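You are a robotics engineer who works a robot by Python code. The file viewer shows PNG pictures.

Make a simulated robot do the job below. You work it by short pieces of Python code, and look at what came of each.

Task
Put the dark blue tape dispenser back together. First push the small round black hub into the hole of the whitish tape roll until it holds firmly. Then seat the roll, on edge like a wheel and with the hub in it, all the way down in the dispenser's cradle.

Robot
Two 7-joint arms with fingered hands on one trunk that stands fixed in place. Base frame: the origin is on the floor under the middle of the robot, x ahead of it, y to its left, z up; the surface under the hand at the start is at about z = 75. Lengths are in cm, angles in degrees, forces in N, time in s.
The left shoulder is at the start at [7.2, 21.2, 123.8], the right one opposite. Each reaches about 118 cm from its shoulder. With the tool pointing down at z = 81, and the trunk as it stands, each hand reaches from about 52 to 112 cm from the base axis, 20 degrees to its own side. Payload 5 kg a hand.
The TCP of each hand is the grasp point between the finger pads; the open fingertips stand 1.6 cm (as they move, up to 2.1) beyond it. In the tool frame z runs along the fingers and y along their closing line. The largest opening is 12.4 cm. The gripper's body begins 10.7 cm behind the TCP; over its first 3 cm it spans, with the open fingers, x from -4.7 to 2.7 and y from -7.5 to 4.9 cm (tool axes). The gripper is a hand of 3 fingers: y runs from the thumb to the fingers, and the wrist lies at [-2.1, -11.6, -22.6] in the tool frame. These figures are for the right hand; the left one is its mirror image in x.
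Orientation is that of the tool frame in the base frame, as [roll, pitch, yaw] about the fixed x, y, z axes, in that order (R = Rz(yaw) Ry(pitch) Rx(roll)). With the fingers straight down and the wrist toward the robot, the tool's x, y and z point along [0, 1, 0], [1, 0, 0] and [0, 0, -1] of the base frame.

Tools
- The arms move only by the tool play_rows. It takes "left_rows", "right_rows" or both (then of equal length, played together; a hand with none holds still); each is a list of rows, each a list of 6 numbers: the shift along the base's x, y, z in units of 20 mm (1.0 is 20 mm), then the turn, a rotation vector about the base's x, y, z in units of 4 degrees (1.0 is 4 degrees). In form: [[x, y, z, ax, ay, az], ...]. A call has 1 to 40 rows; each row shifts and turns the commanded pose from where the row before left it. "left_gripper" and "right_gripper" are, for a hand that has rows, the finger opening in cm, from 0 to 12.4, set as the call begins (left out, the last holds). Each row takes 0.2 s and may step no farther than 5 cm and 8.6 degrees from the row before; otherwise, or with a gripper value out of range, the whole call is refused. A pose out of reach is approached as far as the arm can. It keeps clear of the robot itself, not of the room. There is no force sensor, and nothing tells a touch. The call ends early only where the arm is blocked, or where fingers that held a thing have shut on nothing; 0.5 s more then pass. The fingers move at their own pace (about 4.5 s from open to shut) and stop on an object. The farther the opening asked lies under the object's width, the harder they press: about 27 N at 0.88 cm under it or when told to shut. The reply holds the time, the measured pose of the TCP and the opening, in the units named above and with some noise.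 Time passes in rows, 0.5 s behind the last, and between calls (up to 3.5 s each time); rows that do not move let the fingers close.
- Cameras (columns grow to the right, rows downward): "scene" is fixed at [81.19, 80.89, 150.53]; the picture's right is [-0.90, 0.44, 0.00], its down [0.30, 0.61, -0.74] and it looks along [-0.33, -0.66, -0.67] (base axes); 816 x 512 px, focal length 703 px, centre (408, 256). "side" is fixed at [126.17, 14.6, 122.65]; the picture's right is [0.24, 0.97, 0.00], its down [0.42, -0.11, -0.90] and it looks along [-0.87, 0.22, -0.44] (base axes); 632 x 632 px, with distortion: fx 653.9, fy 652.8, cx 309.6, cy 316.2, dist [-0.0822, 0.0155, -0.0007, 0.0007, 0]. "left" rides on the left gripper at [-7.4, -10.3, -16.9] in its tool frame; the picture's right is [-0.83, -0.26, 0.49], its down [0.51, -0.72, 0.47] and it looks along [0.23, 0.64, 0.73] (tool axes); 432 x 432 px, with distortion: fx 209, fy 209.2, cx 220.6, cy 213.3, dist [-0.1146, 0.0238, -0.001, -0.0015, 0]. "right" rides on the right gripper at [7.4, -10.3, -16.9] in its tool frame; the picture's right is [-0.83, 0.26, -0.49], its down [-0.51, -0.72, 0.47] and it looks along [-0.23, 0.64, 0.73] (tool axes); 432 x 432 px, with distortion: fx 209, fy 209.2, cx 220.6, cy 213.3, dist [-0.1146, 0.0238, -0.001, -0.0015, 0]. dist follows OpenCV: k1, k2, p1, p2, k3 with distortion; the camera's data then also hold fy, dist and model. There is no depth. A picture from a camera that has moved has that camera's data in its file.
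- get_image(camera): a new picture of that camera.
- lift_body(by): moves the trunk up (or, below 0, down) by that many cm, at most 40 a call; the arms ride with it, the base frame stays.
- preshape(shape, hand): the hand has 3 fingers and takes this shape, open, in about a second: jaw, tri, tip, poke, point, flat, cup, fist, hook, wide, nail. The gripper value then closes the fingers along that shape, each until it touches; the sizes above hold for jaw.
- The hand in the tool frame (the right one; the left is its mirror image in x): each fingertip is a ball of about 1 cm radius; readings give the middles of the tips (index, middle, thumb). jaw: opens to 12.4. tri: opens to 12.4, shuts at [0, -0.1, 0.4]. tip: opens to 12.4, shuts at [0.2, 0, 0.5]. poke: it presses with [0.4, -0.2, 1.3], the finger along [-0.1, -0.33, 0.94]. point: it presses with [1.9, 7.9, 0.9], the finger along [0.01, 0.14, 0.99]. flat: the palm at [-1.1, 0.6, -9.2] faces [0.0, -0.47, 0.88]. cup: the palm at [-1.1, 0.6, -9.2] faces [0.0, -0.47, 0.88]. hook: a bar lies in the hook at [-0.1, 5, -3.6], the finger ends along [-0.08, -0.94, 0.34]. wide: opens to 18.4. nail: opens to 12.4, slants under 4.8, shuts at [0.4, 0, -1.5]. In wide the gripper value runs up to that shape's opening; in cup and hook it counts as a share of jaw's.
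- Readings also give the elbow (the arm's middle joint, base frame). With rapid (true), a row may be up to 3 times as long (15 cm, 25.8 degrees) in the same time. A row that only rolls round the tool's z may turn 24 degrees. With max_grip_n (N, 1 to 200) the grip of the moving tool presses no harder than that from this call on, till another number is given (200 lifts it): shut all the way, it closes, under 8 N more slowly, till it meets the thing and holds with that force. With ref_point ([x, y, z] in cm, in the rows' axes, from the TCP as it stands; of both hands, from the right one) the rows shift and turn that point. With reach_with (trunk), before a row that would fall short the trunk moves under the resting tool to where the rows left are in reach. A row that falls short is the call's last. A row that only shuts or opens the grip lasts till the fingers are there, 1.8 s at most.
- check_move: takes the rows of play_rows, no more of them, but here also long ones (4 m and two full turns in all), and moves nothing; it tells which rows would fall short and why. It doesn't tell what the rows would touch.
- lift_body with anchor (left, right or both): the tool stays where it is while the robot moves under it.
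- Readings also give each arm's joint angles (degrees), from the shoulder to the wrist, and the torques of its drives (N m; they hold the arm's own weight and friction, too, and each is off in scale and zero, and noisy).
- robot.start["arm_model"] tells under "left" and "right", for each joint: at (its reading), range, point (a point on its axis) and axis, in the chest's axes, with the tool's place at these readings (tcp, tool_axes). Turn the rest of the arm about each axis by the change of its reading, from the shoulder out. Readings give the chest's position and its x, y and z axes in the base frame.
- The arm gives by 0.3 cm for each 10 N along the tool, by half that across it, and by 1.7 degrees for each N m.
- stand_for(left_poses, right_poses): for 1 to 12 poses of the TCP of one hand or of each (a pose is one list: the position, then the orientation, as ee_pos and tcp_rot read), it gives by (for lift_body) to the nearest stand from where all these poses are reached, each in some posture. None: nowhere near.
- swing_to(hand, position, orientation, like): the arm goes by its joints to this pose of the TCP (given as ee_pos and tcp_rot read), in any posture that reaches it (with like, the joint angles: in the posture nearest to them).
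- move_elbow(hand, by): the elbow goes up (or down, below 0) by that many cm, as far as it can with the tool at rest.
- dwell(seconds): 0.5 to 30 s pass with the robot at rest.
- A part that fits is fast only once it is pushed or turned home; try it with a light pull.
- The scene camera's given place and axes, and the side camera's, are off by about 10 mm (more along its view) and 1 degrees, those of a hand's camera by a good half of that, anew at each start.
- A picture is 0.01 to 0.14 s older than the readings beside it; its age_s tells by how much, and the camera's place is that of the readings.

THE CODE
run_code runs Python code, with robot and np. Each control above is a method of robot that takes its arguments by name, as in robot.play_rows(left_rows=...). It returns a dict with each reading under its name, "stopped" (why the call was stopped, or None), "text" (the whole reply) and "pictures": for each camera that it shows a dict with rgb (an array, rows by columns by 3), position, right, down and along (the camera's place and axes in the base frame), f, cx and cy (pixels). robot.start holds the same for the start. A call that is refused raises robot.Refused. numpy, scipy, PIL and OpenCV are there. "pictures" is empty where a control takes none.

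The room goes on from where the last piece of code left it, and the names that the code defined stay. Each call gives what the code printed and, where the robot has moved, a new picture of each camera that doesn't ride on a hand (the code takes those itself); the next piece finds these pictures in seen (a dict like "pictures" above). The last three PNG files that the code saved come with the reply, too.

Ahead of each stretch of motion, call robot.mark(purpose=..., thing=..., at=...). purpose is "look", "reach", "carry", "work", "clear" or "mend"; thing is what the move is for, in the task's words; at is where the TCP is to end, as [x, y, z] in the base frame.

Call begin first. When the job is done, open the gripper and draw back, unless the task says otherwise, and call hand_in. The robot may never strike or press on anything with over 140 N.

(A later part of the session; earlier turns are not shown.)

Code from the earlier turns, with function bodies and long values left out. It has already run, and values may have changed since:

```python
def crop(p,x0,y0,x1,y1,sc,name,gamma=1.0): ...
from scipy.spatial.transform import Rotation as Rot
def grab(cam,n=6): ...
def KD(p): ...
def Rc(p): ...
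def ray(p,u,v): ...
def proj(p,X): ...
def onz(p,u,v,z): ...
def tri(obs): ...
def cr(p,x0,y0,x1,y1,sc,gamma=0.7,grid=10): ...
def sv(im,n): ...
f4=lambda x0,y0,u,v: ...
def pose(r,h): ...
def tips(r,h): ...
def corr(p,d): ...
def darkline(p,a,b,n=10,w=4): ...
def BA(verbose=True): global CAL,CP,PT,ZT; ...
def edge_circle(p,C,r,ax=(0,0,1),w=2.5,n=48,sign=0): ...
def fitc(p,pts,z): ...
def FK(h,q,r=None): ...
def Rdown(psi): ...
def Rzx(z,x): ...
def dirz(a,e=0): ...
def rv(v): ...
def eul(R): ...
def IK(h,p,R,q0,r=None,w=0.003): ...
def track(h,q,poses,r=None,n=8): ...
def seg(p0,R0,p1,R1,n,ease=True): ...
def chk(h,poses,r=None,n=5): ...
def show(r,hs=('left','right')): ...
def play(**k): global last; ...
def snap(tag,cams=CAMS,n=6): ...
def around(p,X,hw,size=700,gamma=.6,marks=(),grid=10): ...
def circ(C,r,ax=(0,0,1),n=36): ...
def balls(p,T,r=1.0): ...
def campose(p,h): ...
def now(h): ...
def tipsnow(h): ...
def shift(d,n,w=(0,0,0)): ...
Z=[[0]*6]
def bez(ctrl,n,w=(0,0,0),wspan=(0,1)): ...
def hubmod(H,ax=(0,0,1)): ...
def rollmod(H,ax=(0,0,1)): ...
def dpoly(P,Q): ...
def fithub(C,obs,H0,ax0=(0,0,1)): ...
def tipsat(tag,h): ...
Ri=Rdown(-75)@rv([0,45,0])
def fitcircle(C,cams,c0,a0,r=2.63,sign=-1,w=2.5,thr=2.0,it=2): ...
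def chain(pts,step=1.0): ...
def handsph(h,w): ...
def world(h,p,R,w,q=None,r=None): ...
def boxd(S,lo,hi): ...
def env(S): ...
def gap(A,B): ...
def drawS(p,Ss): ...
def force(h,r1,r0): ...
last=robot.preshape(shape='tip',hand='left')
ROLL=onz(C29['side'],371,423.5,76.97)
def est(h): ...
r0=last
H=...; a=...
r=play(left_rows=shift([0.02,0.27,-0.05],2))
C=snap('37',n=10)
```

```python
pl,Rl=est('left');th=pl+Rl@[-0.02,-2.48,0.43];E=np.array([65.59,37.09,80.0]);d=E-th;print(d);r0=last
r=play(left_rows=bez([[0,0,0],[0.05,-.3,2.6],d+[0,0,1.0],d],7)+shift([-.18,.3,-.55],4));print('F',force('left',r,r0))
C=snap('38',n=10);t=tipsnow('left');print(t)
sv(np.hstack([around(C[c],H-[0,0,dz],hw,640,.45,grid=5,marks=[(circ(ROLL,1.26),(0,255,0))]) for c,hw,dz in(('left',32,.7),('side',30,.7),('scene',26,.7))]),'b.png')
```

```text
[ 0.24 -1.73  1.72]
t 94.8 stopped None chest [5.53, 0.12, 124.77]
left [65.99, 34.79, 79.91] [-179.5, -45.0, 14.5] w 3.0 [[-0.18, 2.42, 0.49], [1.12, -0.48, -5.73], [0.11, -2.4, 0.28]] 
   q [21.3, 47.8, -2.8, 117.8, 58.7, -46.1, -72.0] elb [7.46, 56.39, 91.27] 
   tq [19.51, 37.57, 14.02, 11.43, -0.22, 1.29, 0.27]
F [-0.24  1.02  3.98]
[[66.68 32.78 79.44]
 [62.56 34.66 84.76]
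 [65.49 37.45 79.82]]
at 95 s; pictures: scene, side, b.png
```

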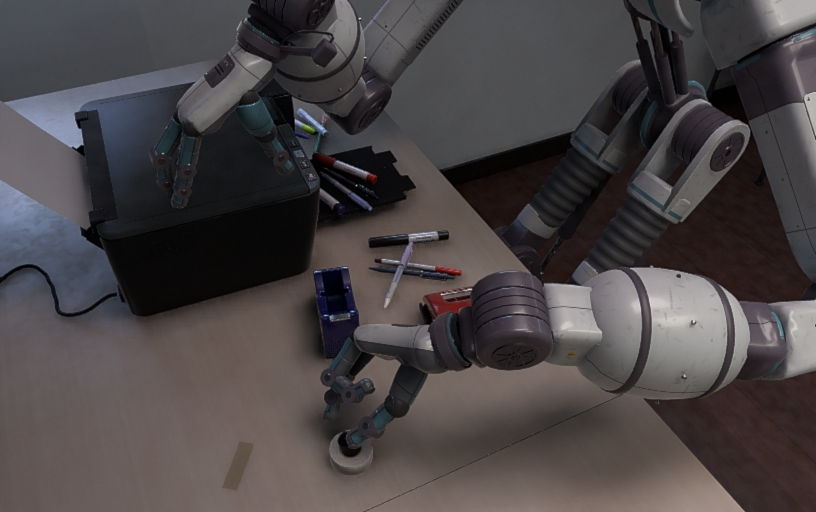

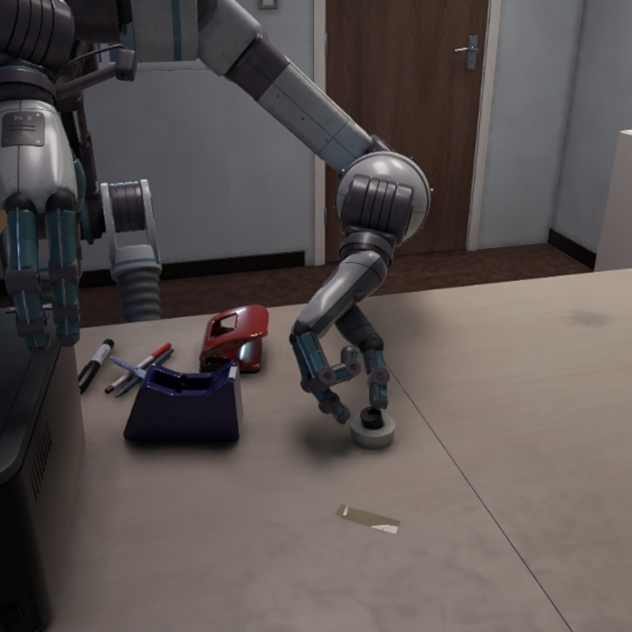

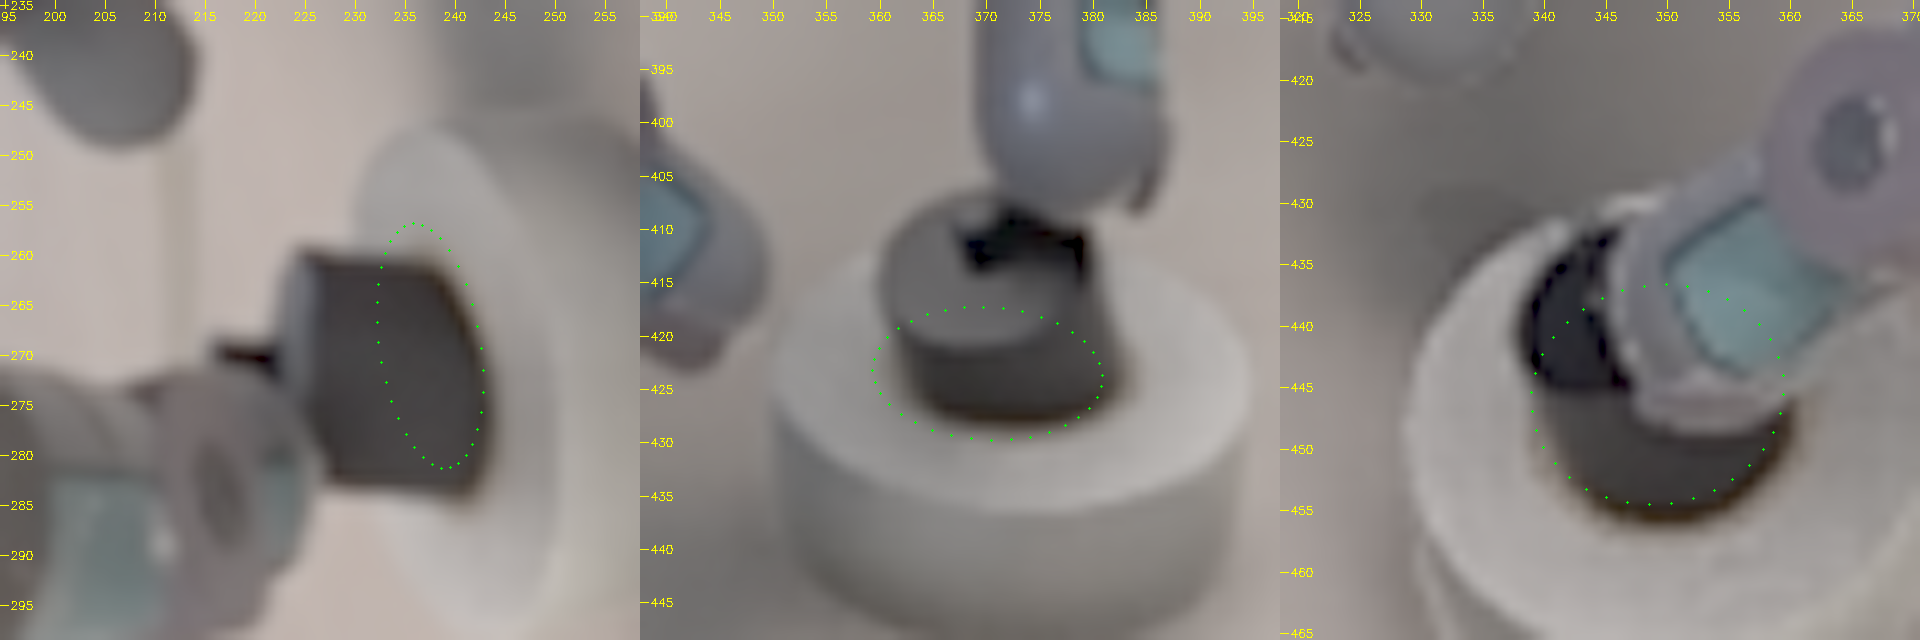

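```python
r=play(left_rows=shift([-.12,.2,-.6],4));print('F',force('left',r,r0))
C=snap('39',n=10);t=tipsnow('left');print(t)
sv(np.hstack([around(C[c],H-[0,0,dz],hw,640,.45,grid=5,marks=[(circ(ROLL,1.26),(0,255,0))]) for c,hw,dz in(('left',32,.7),('side',30,.7),('scene',26,.7))]),'b.png')
```

```text
t 96.1 stopped None chest [5.47, -0.15, 124.71]
left [65.73, 35.01, 79.5] [-179.1, -45.6, 14.3] w 3.02 [[-0.18, 2.42, 0.49], [1.12, -0.48, -5.73], [0.31, -2.35, 0.22]] 
   q [20.8, 47.9, -2.8, 117.7, 58.5, -45.5, -72.5] elb [6.87, 56.46, 91.53] 
   tq [11.27, 36.57, 9.8, 5.97, -0.55, -1.41, 0.49]
F [ 3.5  -2.03 14.61]
[[66.47 32.82 79.16]
 [62.32 34.67 84.46]
 [65.39 37.46 79.73]]
at 96 s; pictures: scene, side, b.png
```

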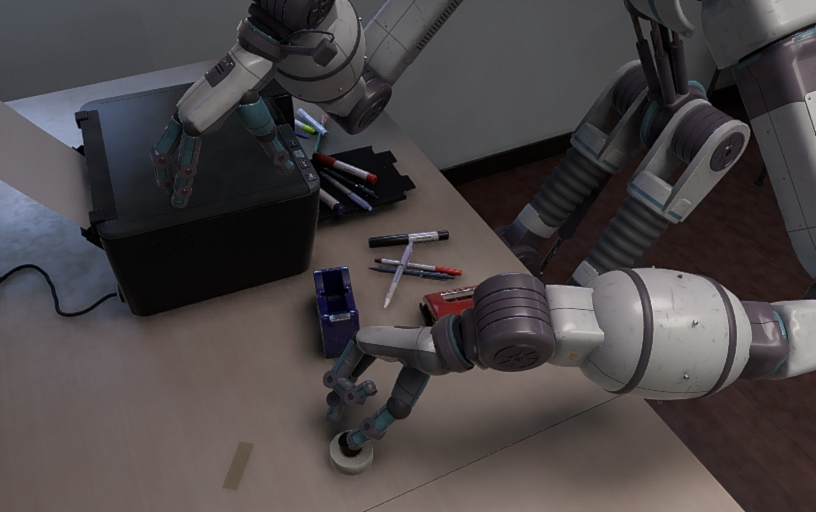

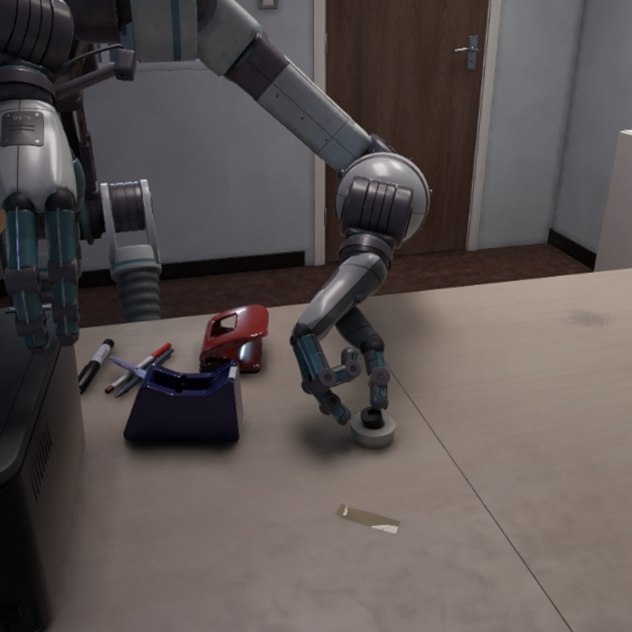

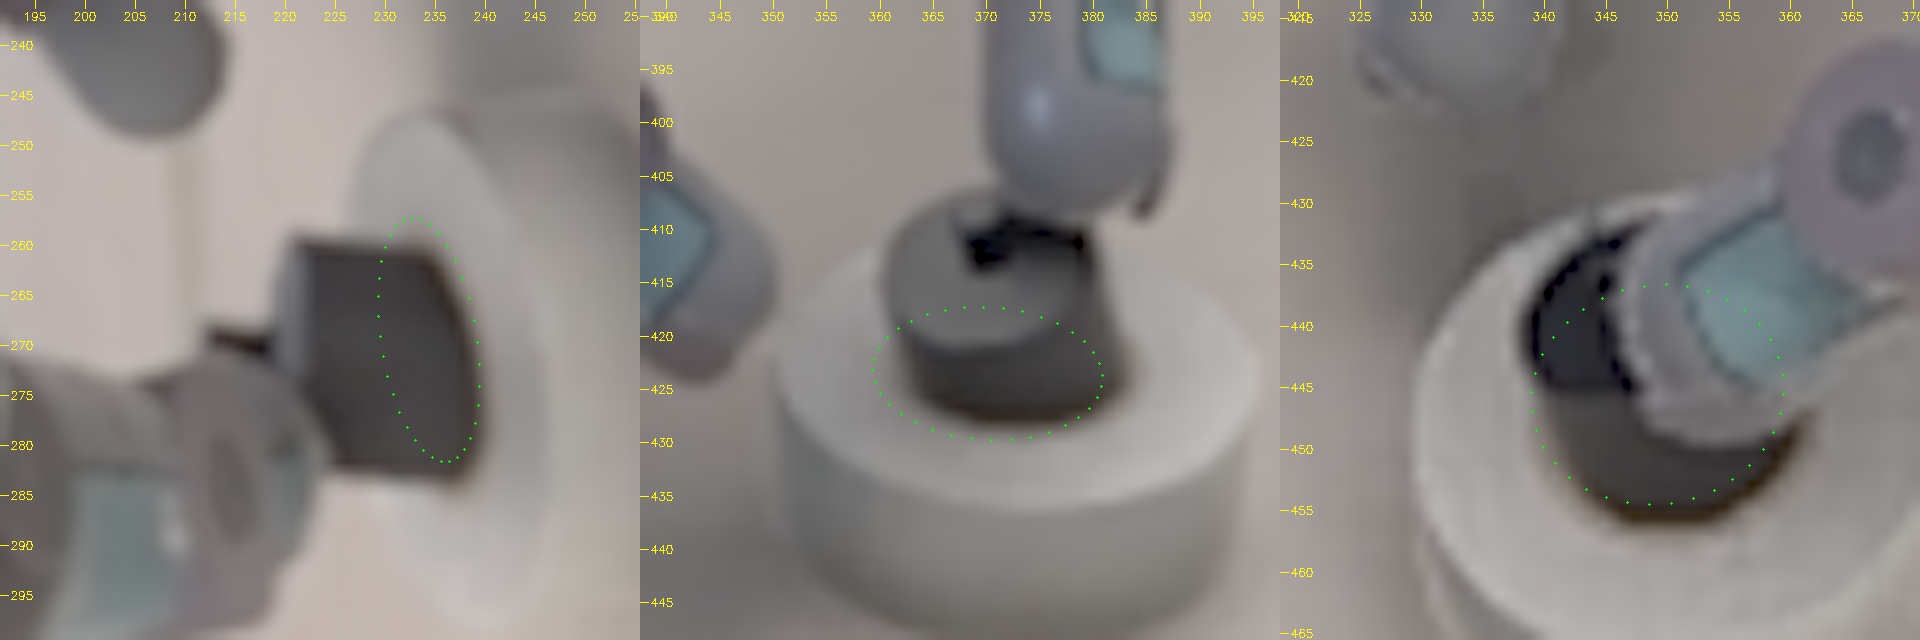

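```python
r=play(left_rows=shift([-.22,.45,0.1],4));print('F',force('left',r,r0))
C=snap('40',n=10);t=tipsnow('left');print(t)
sv(np.hstack([around(C[c],H-[0,0,dz],hw,640,.45,grid=5,marks=[(circ(ROLL,1.26),(0,255,0))]) for c,hw,dz in(('left',32,.7),('side',30,.7),('scene',26,.7))]),'b.png')
```

```text
t 97.2 stopped None chest [5.45, -0.17, 124.71]
left [65.56, 35.52, 79.9] [-178.9, -45.7, 14.0] w 3.15 [[-0.18, 2.42, 0.49], [1.12, -0.48, -5.73], [-0.1, -2.59, 0.33]] 
   q [20.3, 48.6, -2.2, 117.7, 59.3, -45.3, -72.8] elb [6.86, 57.17, 91.88] 
   tq [7.86, 36.53, 8.44, 4.33, -0.4, -1.7, 0.56]
F [ 2.17 -1.44 18.4 ]
[[66.19 33.39 79.5 ]
 [62.04 35.22 84.82]
 [64.85 38.22 79.73]]
at 97 s; pictures: scene, side, b.png
```

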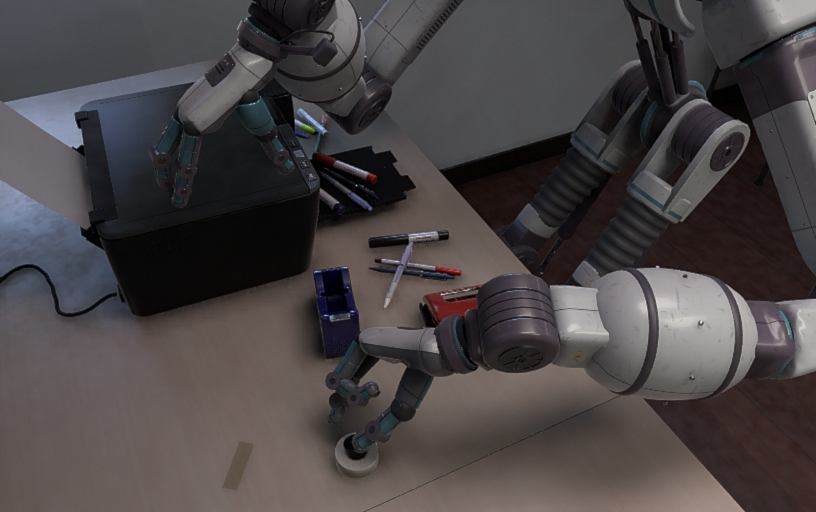

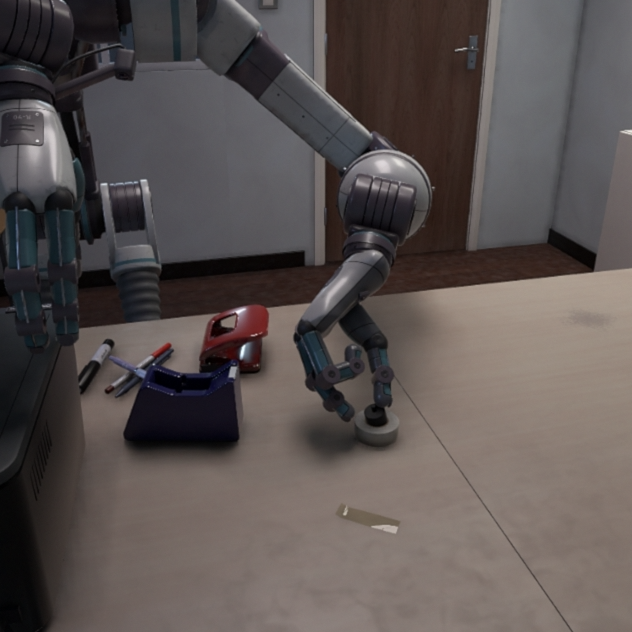

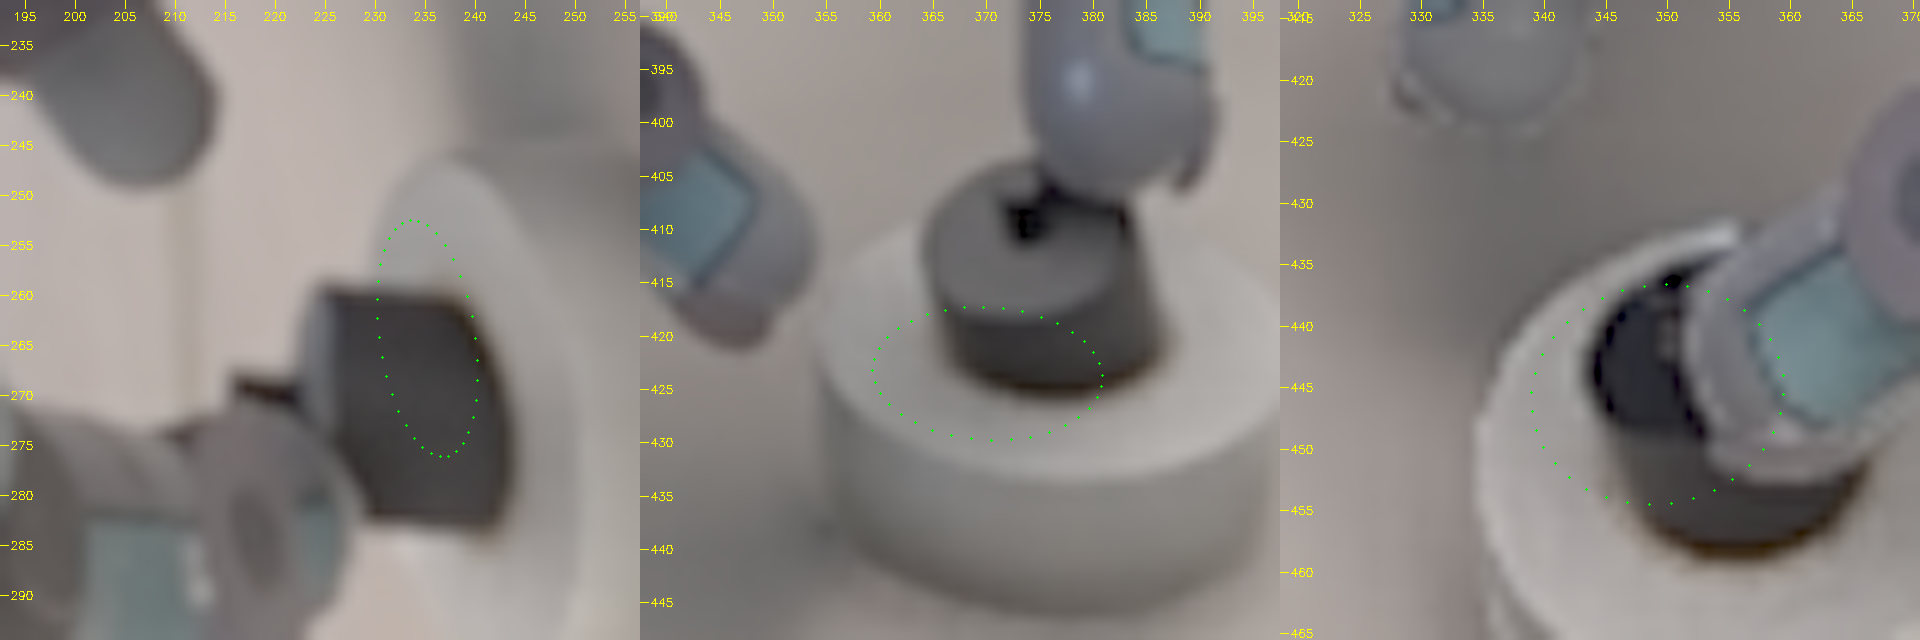

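```python
RL=Rdown(25);pl,Rl=est('left');T=np.array([65.6,36.85,81.5]);cmd=np.array([65.4,35.55,79.3]);d=T-cmd;w=np.degrees(Rot.from_matrix(RL@Ri.T).as_rotvec())
track('left',last['left_joint angles'],[(T,RL),(T-[0,0,3],RL)],last)
rows=bez([[0,0,0],[0,0,4.5],d+[0,0,2],d],22,w,(.17,1));print(robot.check_move(left_rows=rows)['text'],np.abs(np.linalg.norm(np.array(rows)[:,3:],axis=1)).max()*4)
robot.mark(purpose='mend',thing='black hub',at=[65.6,36.9,78.5])
r=play(left_rows=rows,left_gripper=3.2)
C=snap('41',n=10);t=tipsnow('left');print(t);H=np.array([65.6,36.85,78.6])
sv(np.hstack([around(C[c],H-[0,0,dz],hw,640,.45,grid=5) for c,hw,dz in(('left',26,1),('side',26,1),('scene',24,1))]),'b.png')
```

```text
left [65.6  36.85 81.5 ] [ 38.   5.  14. 120.  -5. -95.   9.] err 0.00 elbow [19. 26. 78.] wrist [ 54.  34. 104.]
left [65.6  36.85 78.5 ] [ 36.   4.  14. 118.  -5. -91.  10.] err 0.00 elbow [18. 26. 77.] wrist [ 54.  34. 101.]
every row is in reach
left fingertips at the last pose, as now bent (base frame): [[68.0, 37.8, 80.9], [64.8, 37.8, 87.1], [63.5, 35.8, 81.1]] 7.759096596173929
t 102.0 stopped None chest [5.42, 0.08, 124.7]
left [65.77, 36.93, 81.37] [-180.0, -0.4, 114.8] w 3.23 [[-0.12, 2.52, 0.49], [1.12, -0.48, -5.73], [-0.05, -2.67, 0.41]] 
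   q [36.6, 12.7, 8.5, 119.3, 0.2, -95.1, 17.7] elb [18.01, 31.98, 78.62] 
   tq [32.37, 17.27, 3.38, 14.32, -0.82, 1.66, 0.1]
[[67.93 38.1  80.88]
 [64.71 37.94 87.12]
 [63.19 35.98 80.98]]
at 102 s; pictures: scene, side, b.png
```

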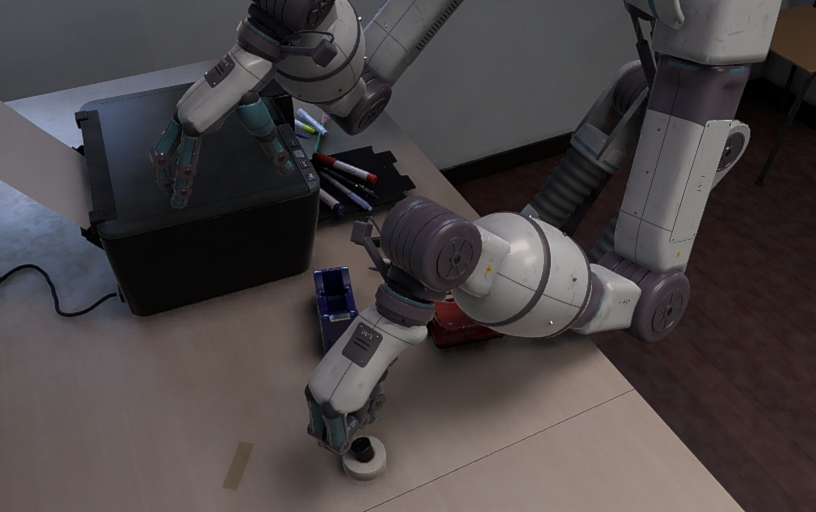

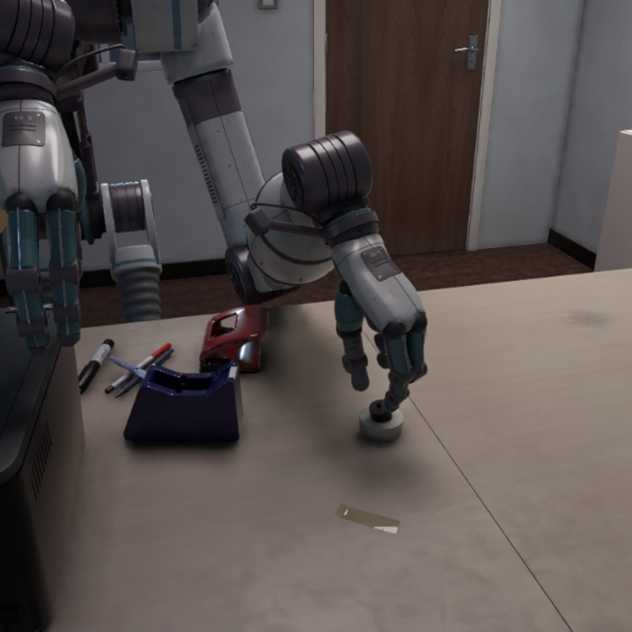

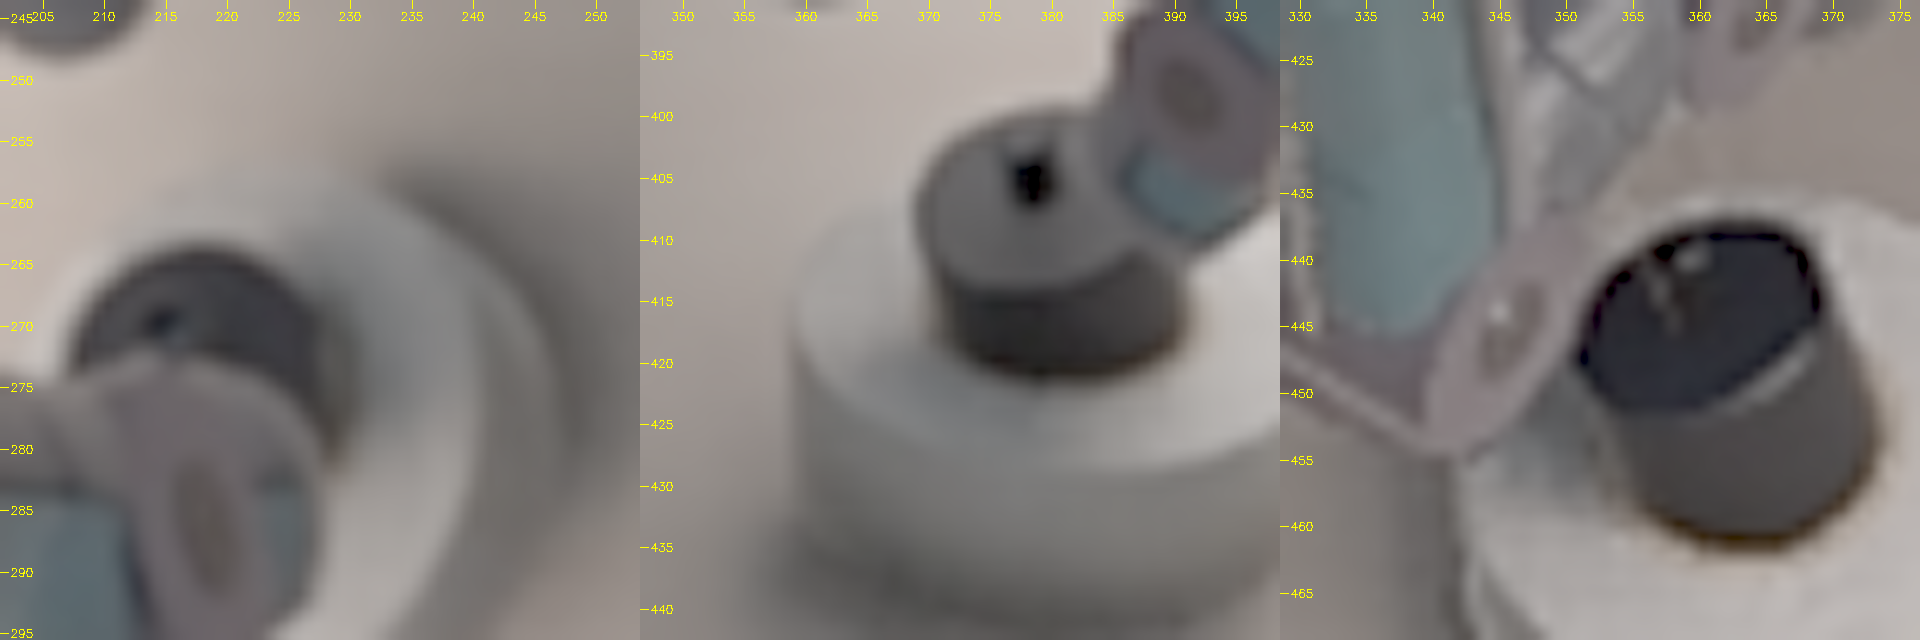

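```python
H,a=fithub(C,{'side':{'c':(378.8,406.5),'pin':(377.5,401.5),'top':[(380,398.9),(368.7,408),(377,414.2),(372,401.2)],'sil':[(370.2,413.5)]},
'scene':{'c':(360,444),'top':[(350.7,446.5),(369.3,442),(363,436.6),(357,451.6)],'sil':[(372.6,449.5),(353.5,454)]},
'left':{'top':[(218,263.2),(207,273),(210,266.2),(227,272)]}},np.array([64.8,37.5,78.6]))
ROLL,_=fitcircle(C,['side','scene'],H-1.9*a+[0,0,.22],[0,0,1])
pl,Rl=est('left');q=np.array(last['left_joint angles'])
print('now',env(world('left',pl,Rl,3,q,last)[120:]))
k=np.cross([0,0,1],a);k/=np.linalg.norm(k);tl_=np.degrees(np.arccos(a[2]))
for R_ in (RL,rv(k*tl_)@RL,rv(-k*tl_)@RL):
    q2,e=IK('left',H,R_,q,last);S=world('left',H,R_,3,q2,last);print(q2.round(),FK('left',q2,last)[2][3:5].round(),{k_:round(float(v),1) for k_,v in env(S[len(handsph('left',3)):]).items()})
```

```text
hub top [65.04 37.7  78.55] axis [0.155, -0.27, 0.95] tilt 18.1 rms 0.51 [-0.26  0.   -0.09  0.07 -0.23  0.04]
circle [64.77 38.15 76.94] [0.009, -0.007, 1.0] {'side': 58, 'scene': 70} [-0.14 -0.12 -0.11  0.16]
now {'printer': np.float64(42.45299149075829), 'tray': np.float64(31.047871624772363), 'disp': np.float64(33.83807800790888), 'punch': np.float64(16.01908390593833), 'table': np.float64(8.779793378345255)}
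[ 34.  12.   9. 118.   1. -91.  18.] [[16. 32. 78.]
 [29. 34. 83.]] {'printer': 25.9, 'tray': 28.2, 'disp': 12.4, 'punch': 1.5, 'table': 2.4}
[ 38.  16.  -2. 115. -14. -99.  16.] [[19. 34. 79.]
 [33. 33. 84.]] {'printer': 21.0, 'tray': 25.6, 'disp': 8.4, 'punch': 0.6, 'table': 1.9}
[ 31.   8.  20. 118.  16. -83.  17.] [[14. 29. 77.]
 [27. 34. 82.]] {'printer': 30.2, 'tray': 29.9, 'disp': 15.8, 'punch': 2.3, 'table': 2.6}
at 102 s; pictures: none, as the robot has not moved
```

```python
last=robot.move_elbow(hand='left',by=7);show(last,['left'])
G=H-.55*a;T=G-RL@[-0.1,0.03,0];T[2]=78.5
pl,Rl=est('left');d=T-pl;r0=last
r=play(left_rows=bez([[0,0,0],d*[1,1,.2],d],6))
C=snap('42',n=8);t=tipsnow('left');print((t-H)@np.c_[a,RL[:,1],np.cross(RL[:,1],-a)],force('left',r,r0))
sv(np.hstack([around(C[c],H-[0,0,dz],hw,640,.45,grid=5,marks=[(hubmod(H,a),(255,0,0)),(balls(C[c],t),(0,255,0))]) for c,hw,dz in(('left',36,.5),('side',32,.5),('scene',30,.5))]),'b.png')
```

```text
t 103.5 stopped None chest [5.47, 0.04, 124.66]
left [65.68, 36.92, 81.5] [-179.9, 0.0, 114.7] w 3.23 [[-0.12, 2.52, 0.49], [1.12, -0.48, -5.73], [-0.05, -2.67, 0.41]] 
   q [35.9, 33.6, -5.3, 119.3, 13.5, -92.2, 40.1] elb [16.85, 47.23, 84.96] 
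   tq [31.61, 28.11, 11.41, 12.44, -1.02, 1.45, 0.09]
t 105.1 stopped None chest [5.46, 0.04, 124.67]
left [65.07, 37.75, 78.32] [-179.9, 0.1, 114.7] w 3.23 [[-0.12, 2.52, 0.49], [1.12, -0.48, -5.73], [-0.05, -2.67, 0.41]] 
   q [32.7, 33.5, -4.6, 118.0, 12.7, -88.2, 40.0] elb [14.42, 47.24, 84.1] 
   tq [29.93, 29.26, 12.24, 13.13, -1.08, 1.4, 0.25]
[[-0.75  2.59 -0.12]
 [ 4.7  -0.4   3.  ]
 [-0.83 -2.6  -0.01]] [ 1.1  -0.3  -1.35]
at 105 s; pictures: scene, side, b.png
```

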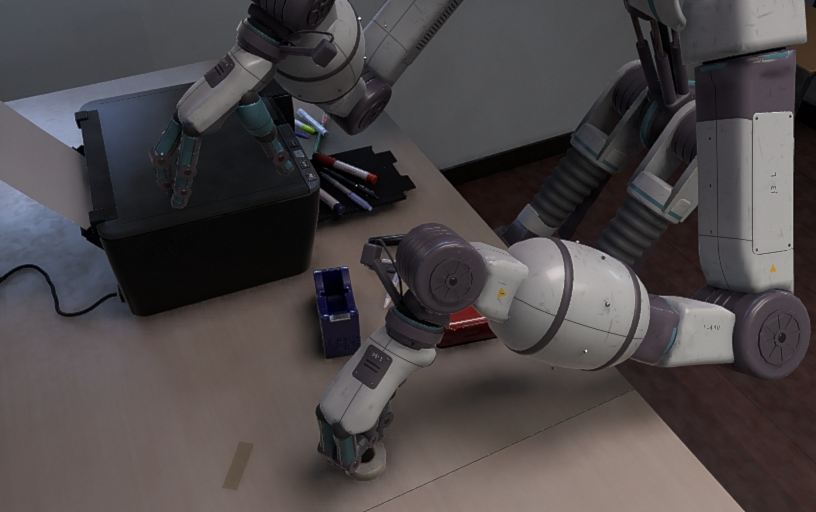

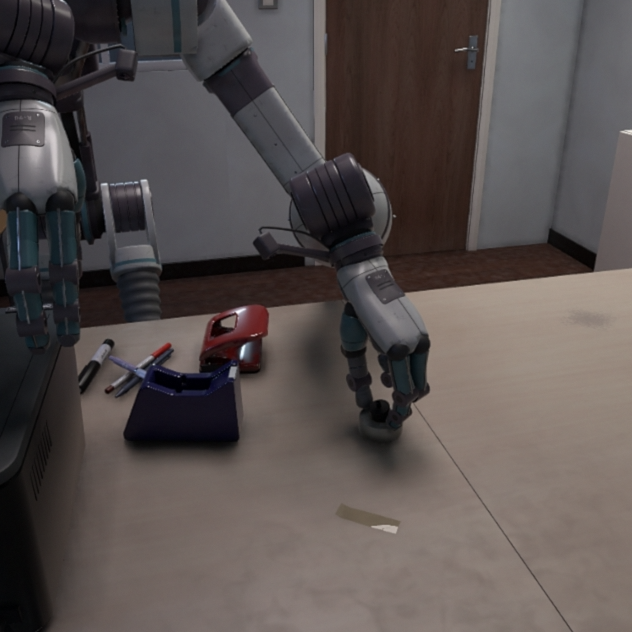

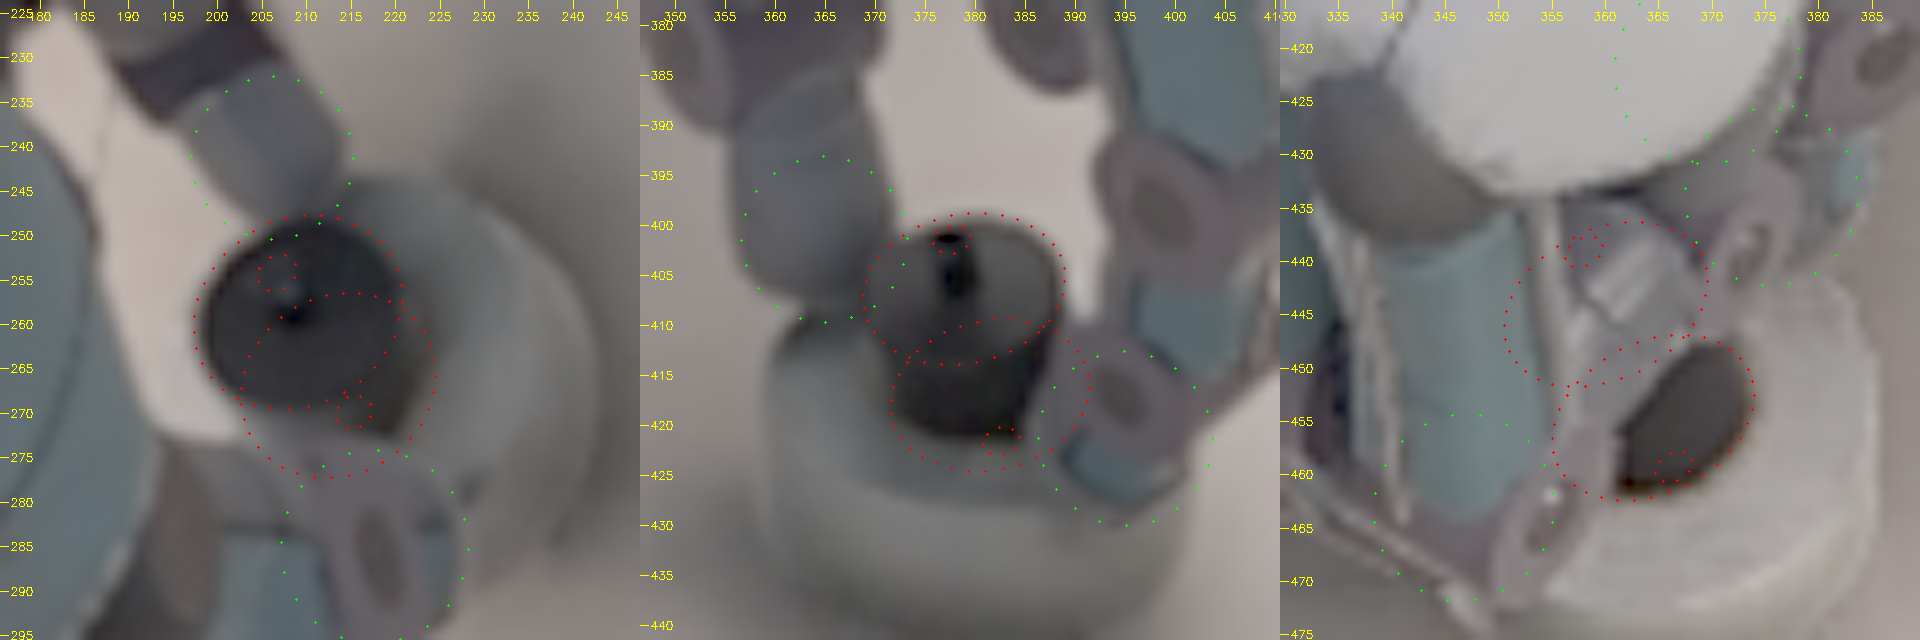

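```python
r=play(left_rows=Z*4,left_gripper=1.8,max_grip_n=12)
pl,Rl=est('left');r0=last
r=play(left_rows=shift([0,0,.25],7,-k*17),ref_point=list(G-pl));print(force('left',r,r0))
C=snap('43',n=10);t=tipsnow('left');H=G+[0,0,.8];a=np.array([0,0,1.])
sv(np.hstack([around(C[c],H-[0,0,dz],hw,640,.45,grid=5,marks=[(hubmod(H,a),(255,0,0)),(rollmod(ROLL),(0,255,0))]) for c,hw,dz in(('left',36,1),('side',32,1),('scene',30,1))]),'a.png')
sv(np.hstack([around(C[c],H-[0,0,dz],hw,640,.45,grid=5) for c,hw,dz in(('left',30,1.2),('side',26,1.2),('scene',30,1))]),'b.png')
```

```text
t 106.6 stopped None chest [5.47, 0.04, 124.67]
left [65.07, 37.75, 78.33] [-179.9, 0.1, 114.7] w 2.64 [[-0.11, 2.44, 0.49], [1.19, -0.48, -6.72], [0.03, -2.51, 0.43]] 
   q [32.7, 33.5, -4.6, 118.0, 12.8, -88.2, 40.0] elb [14.42, 47.24, 84.1] 
   tq [28.43, 29.16, 11.38, 13.29, -0.96, 1.34, 0.14]
t 108.5 stopped None chest [5.47, 0.05, 124.67]
left [65.05, 37.99, 78.64] [178.5, 16.6, 114.4] w 2.6 [[-0.11, 2.44, 0.49], [1.17, -0.39, -7.12], [0.03, -2.51, 0.43]] 
   q [25.6, 31.2, 6.0, 118.4, 24.6, -75.2, 39.9] elb [9.83, 46.42, 83.1] 
   tq [24.51, 30.14, 10.96, 14.55, -0.7, 1.73, 0.24]
[ 0.26  1.24 -0.89]
at 109 s; pictures: scene, side, a.png, b.png
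```

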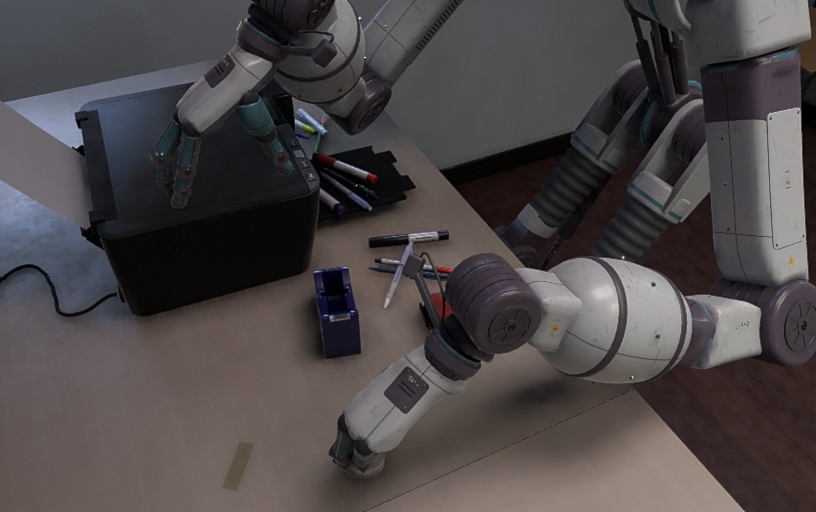

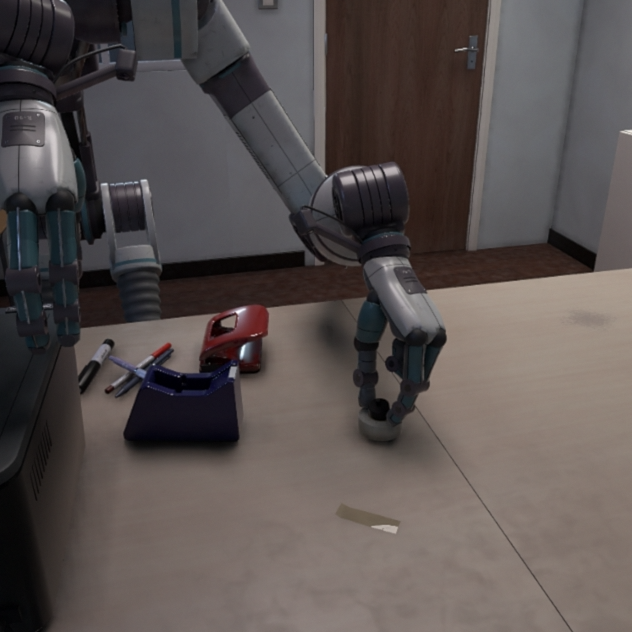

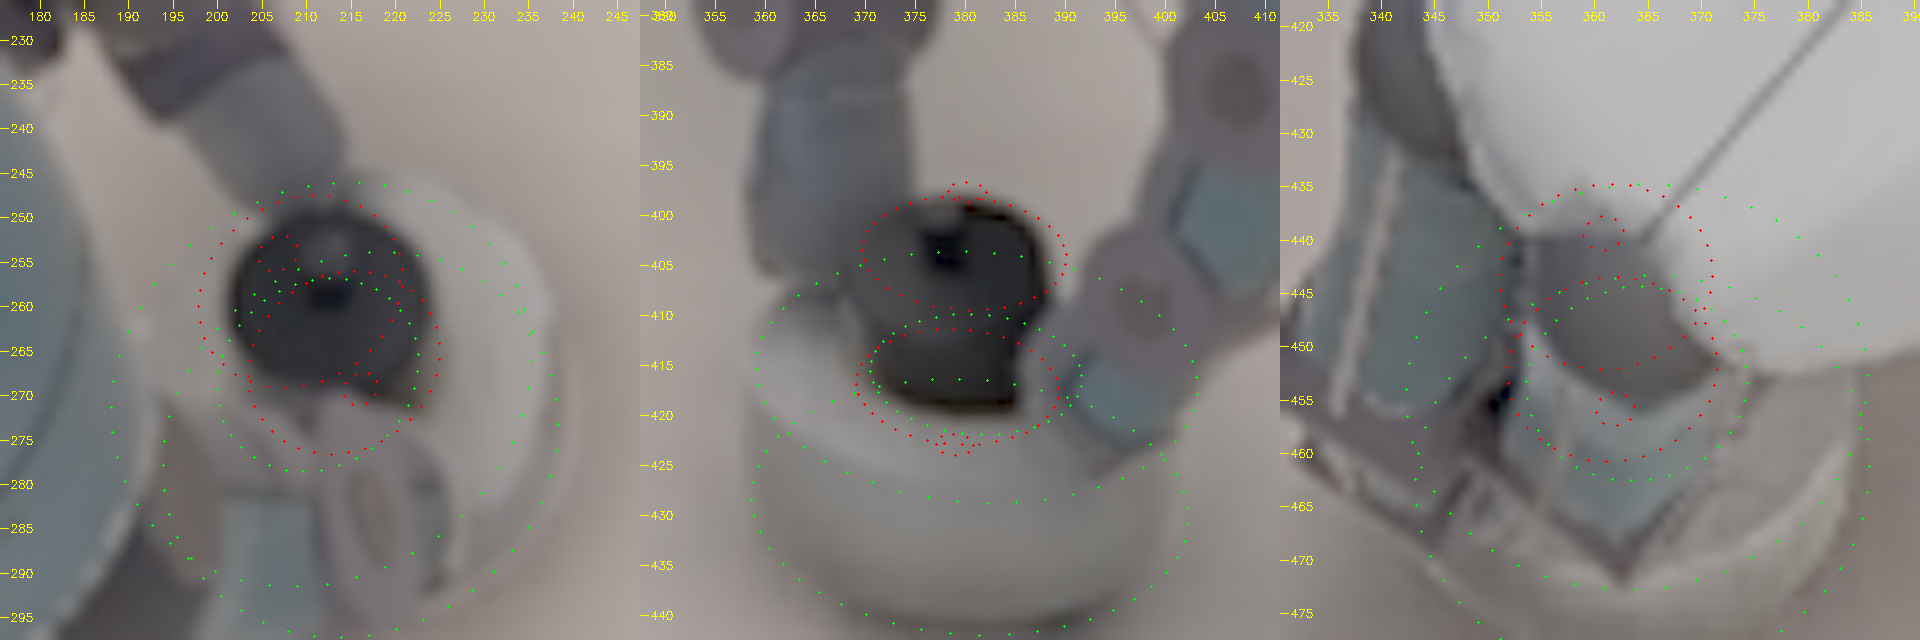

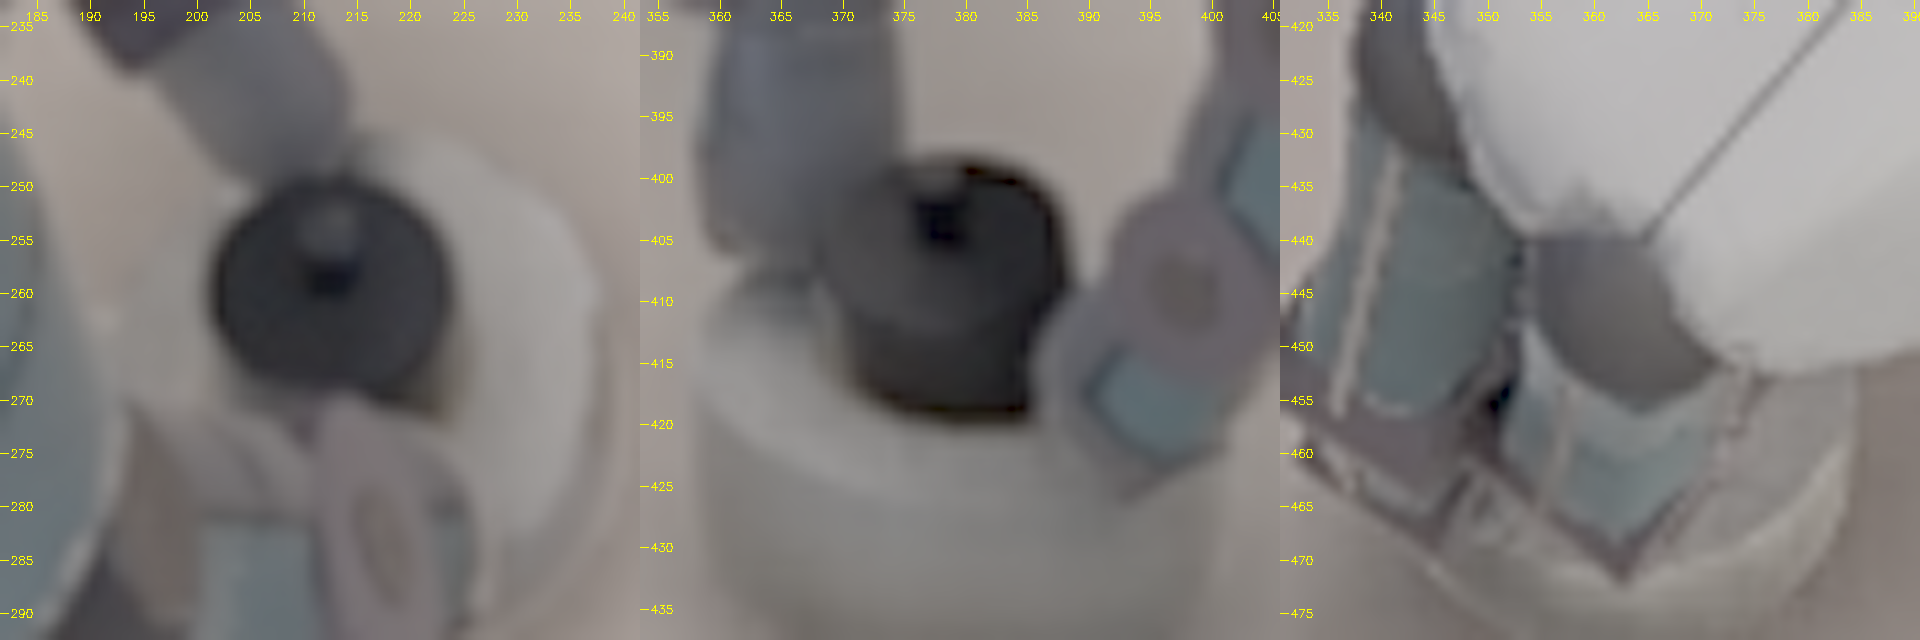

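```python
r=play(left_rows=Z*4,left_gripper=1.45,max_grip_n=14)
C=snap('44',n=12);t=tipsnow('left');print(t)
sv(np.hstack([around(C[c],H-[0,0,dz],hw,640,.5,grid=5) for c,hw,dz in(('left',30,1.2),('side',28,1.6),('scene',30,1))]),'b.png')
R1,a1=fitcircle(C,['side','left','scene'],ROLL+[0,0,.2],rv(-k*5)@[0,0,1],sign=0,thr=1.5)
sv(np.hstack([around(C[c],H-[0,0,dz],hw,640,.9,grid=5,marks=[(rollmod(R1,a1),(0,255,0))]) for c,hw,dz in(('left',30,1.2),('side',28,1.6),('scene',30,1))]),'a.png')
```

```text
t 109.5 stopped None chest [5.47, 0.04, 124.67]
left [65.04, 37.97, 78.64] [178.5, 16.6, 114.4] w 2.53 [[-0.07, 2.31, 0.64], [1.25, -0.31, -7.12], [-0.04, -2.42, 0.23]] 
   q [25.6, 31.2, 6.0, 118.5, 24.5, -75.3, 39.9] elb [9.83, 46.42, 83.1] 
   tq [25.72, 30.76, 10.27, 14.46, -0.81, 1.77, 0.12]
[[67.   38.7  78.14]
 [62.98 40.69 85.12]
 [62.64 36.84 78.4 ]]
circle [64.79 38.08 77.29] [0.007, -0.081, 0.997] {'side': 67, 'left': 58, 'scene': 63} [ 0.06 -0.11  1.38 -0.01  0.01  1.17]
at 110 s; pictures: scene, side, b.png, a.png
```

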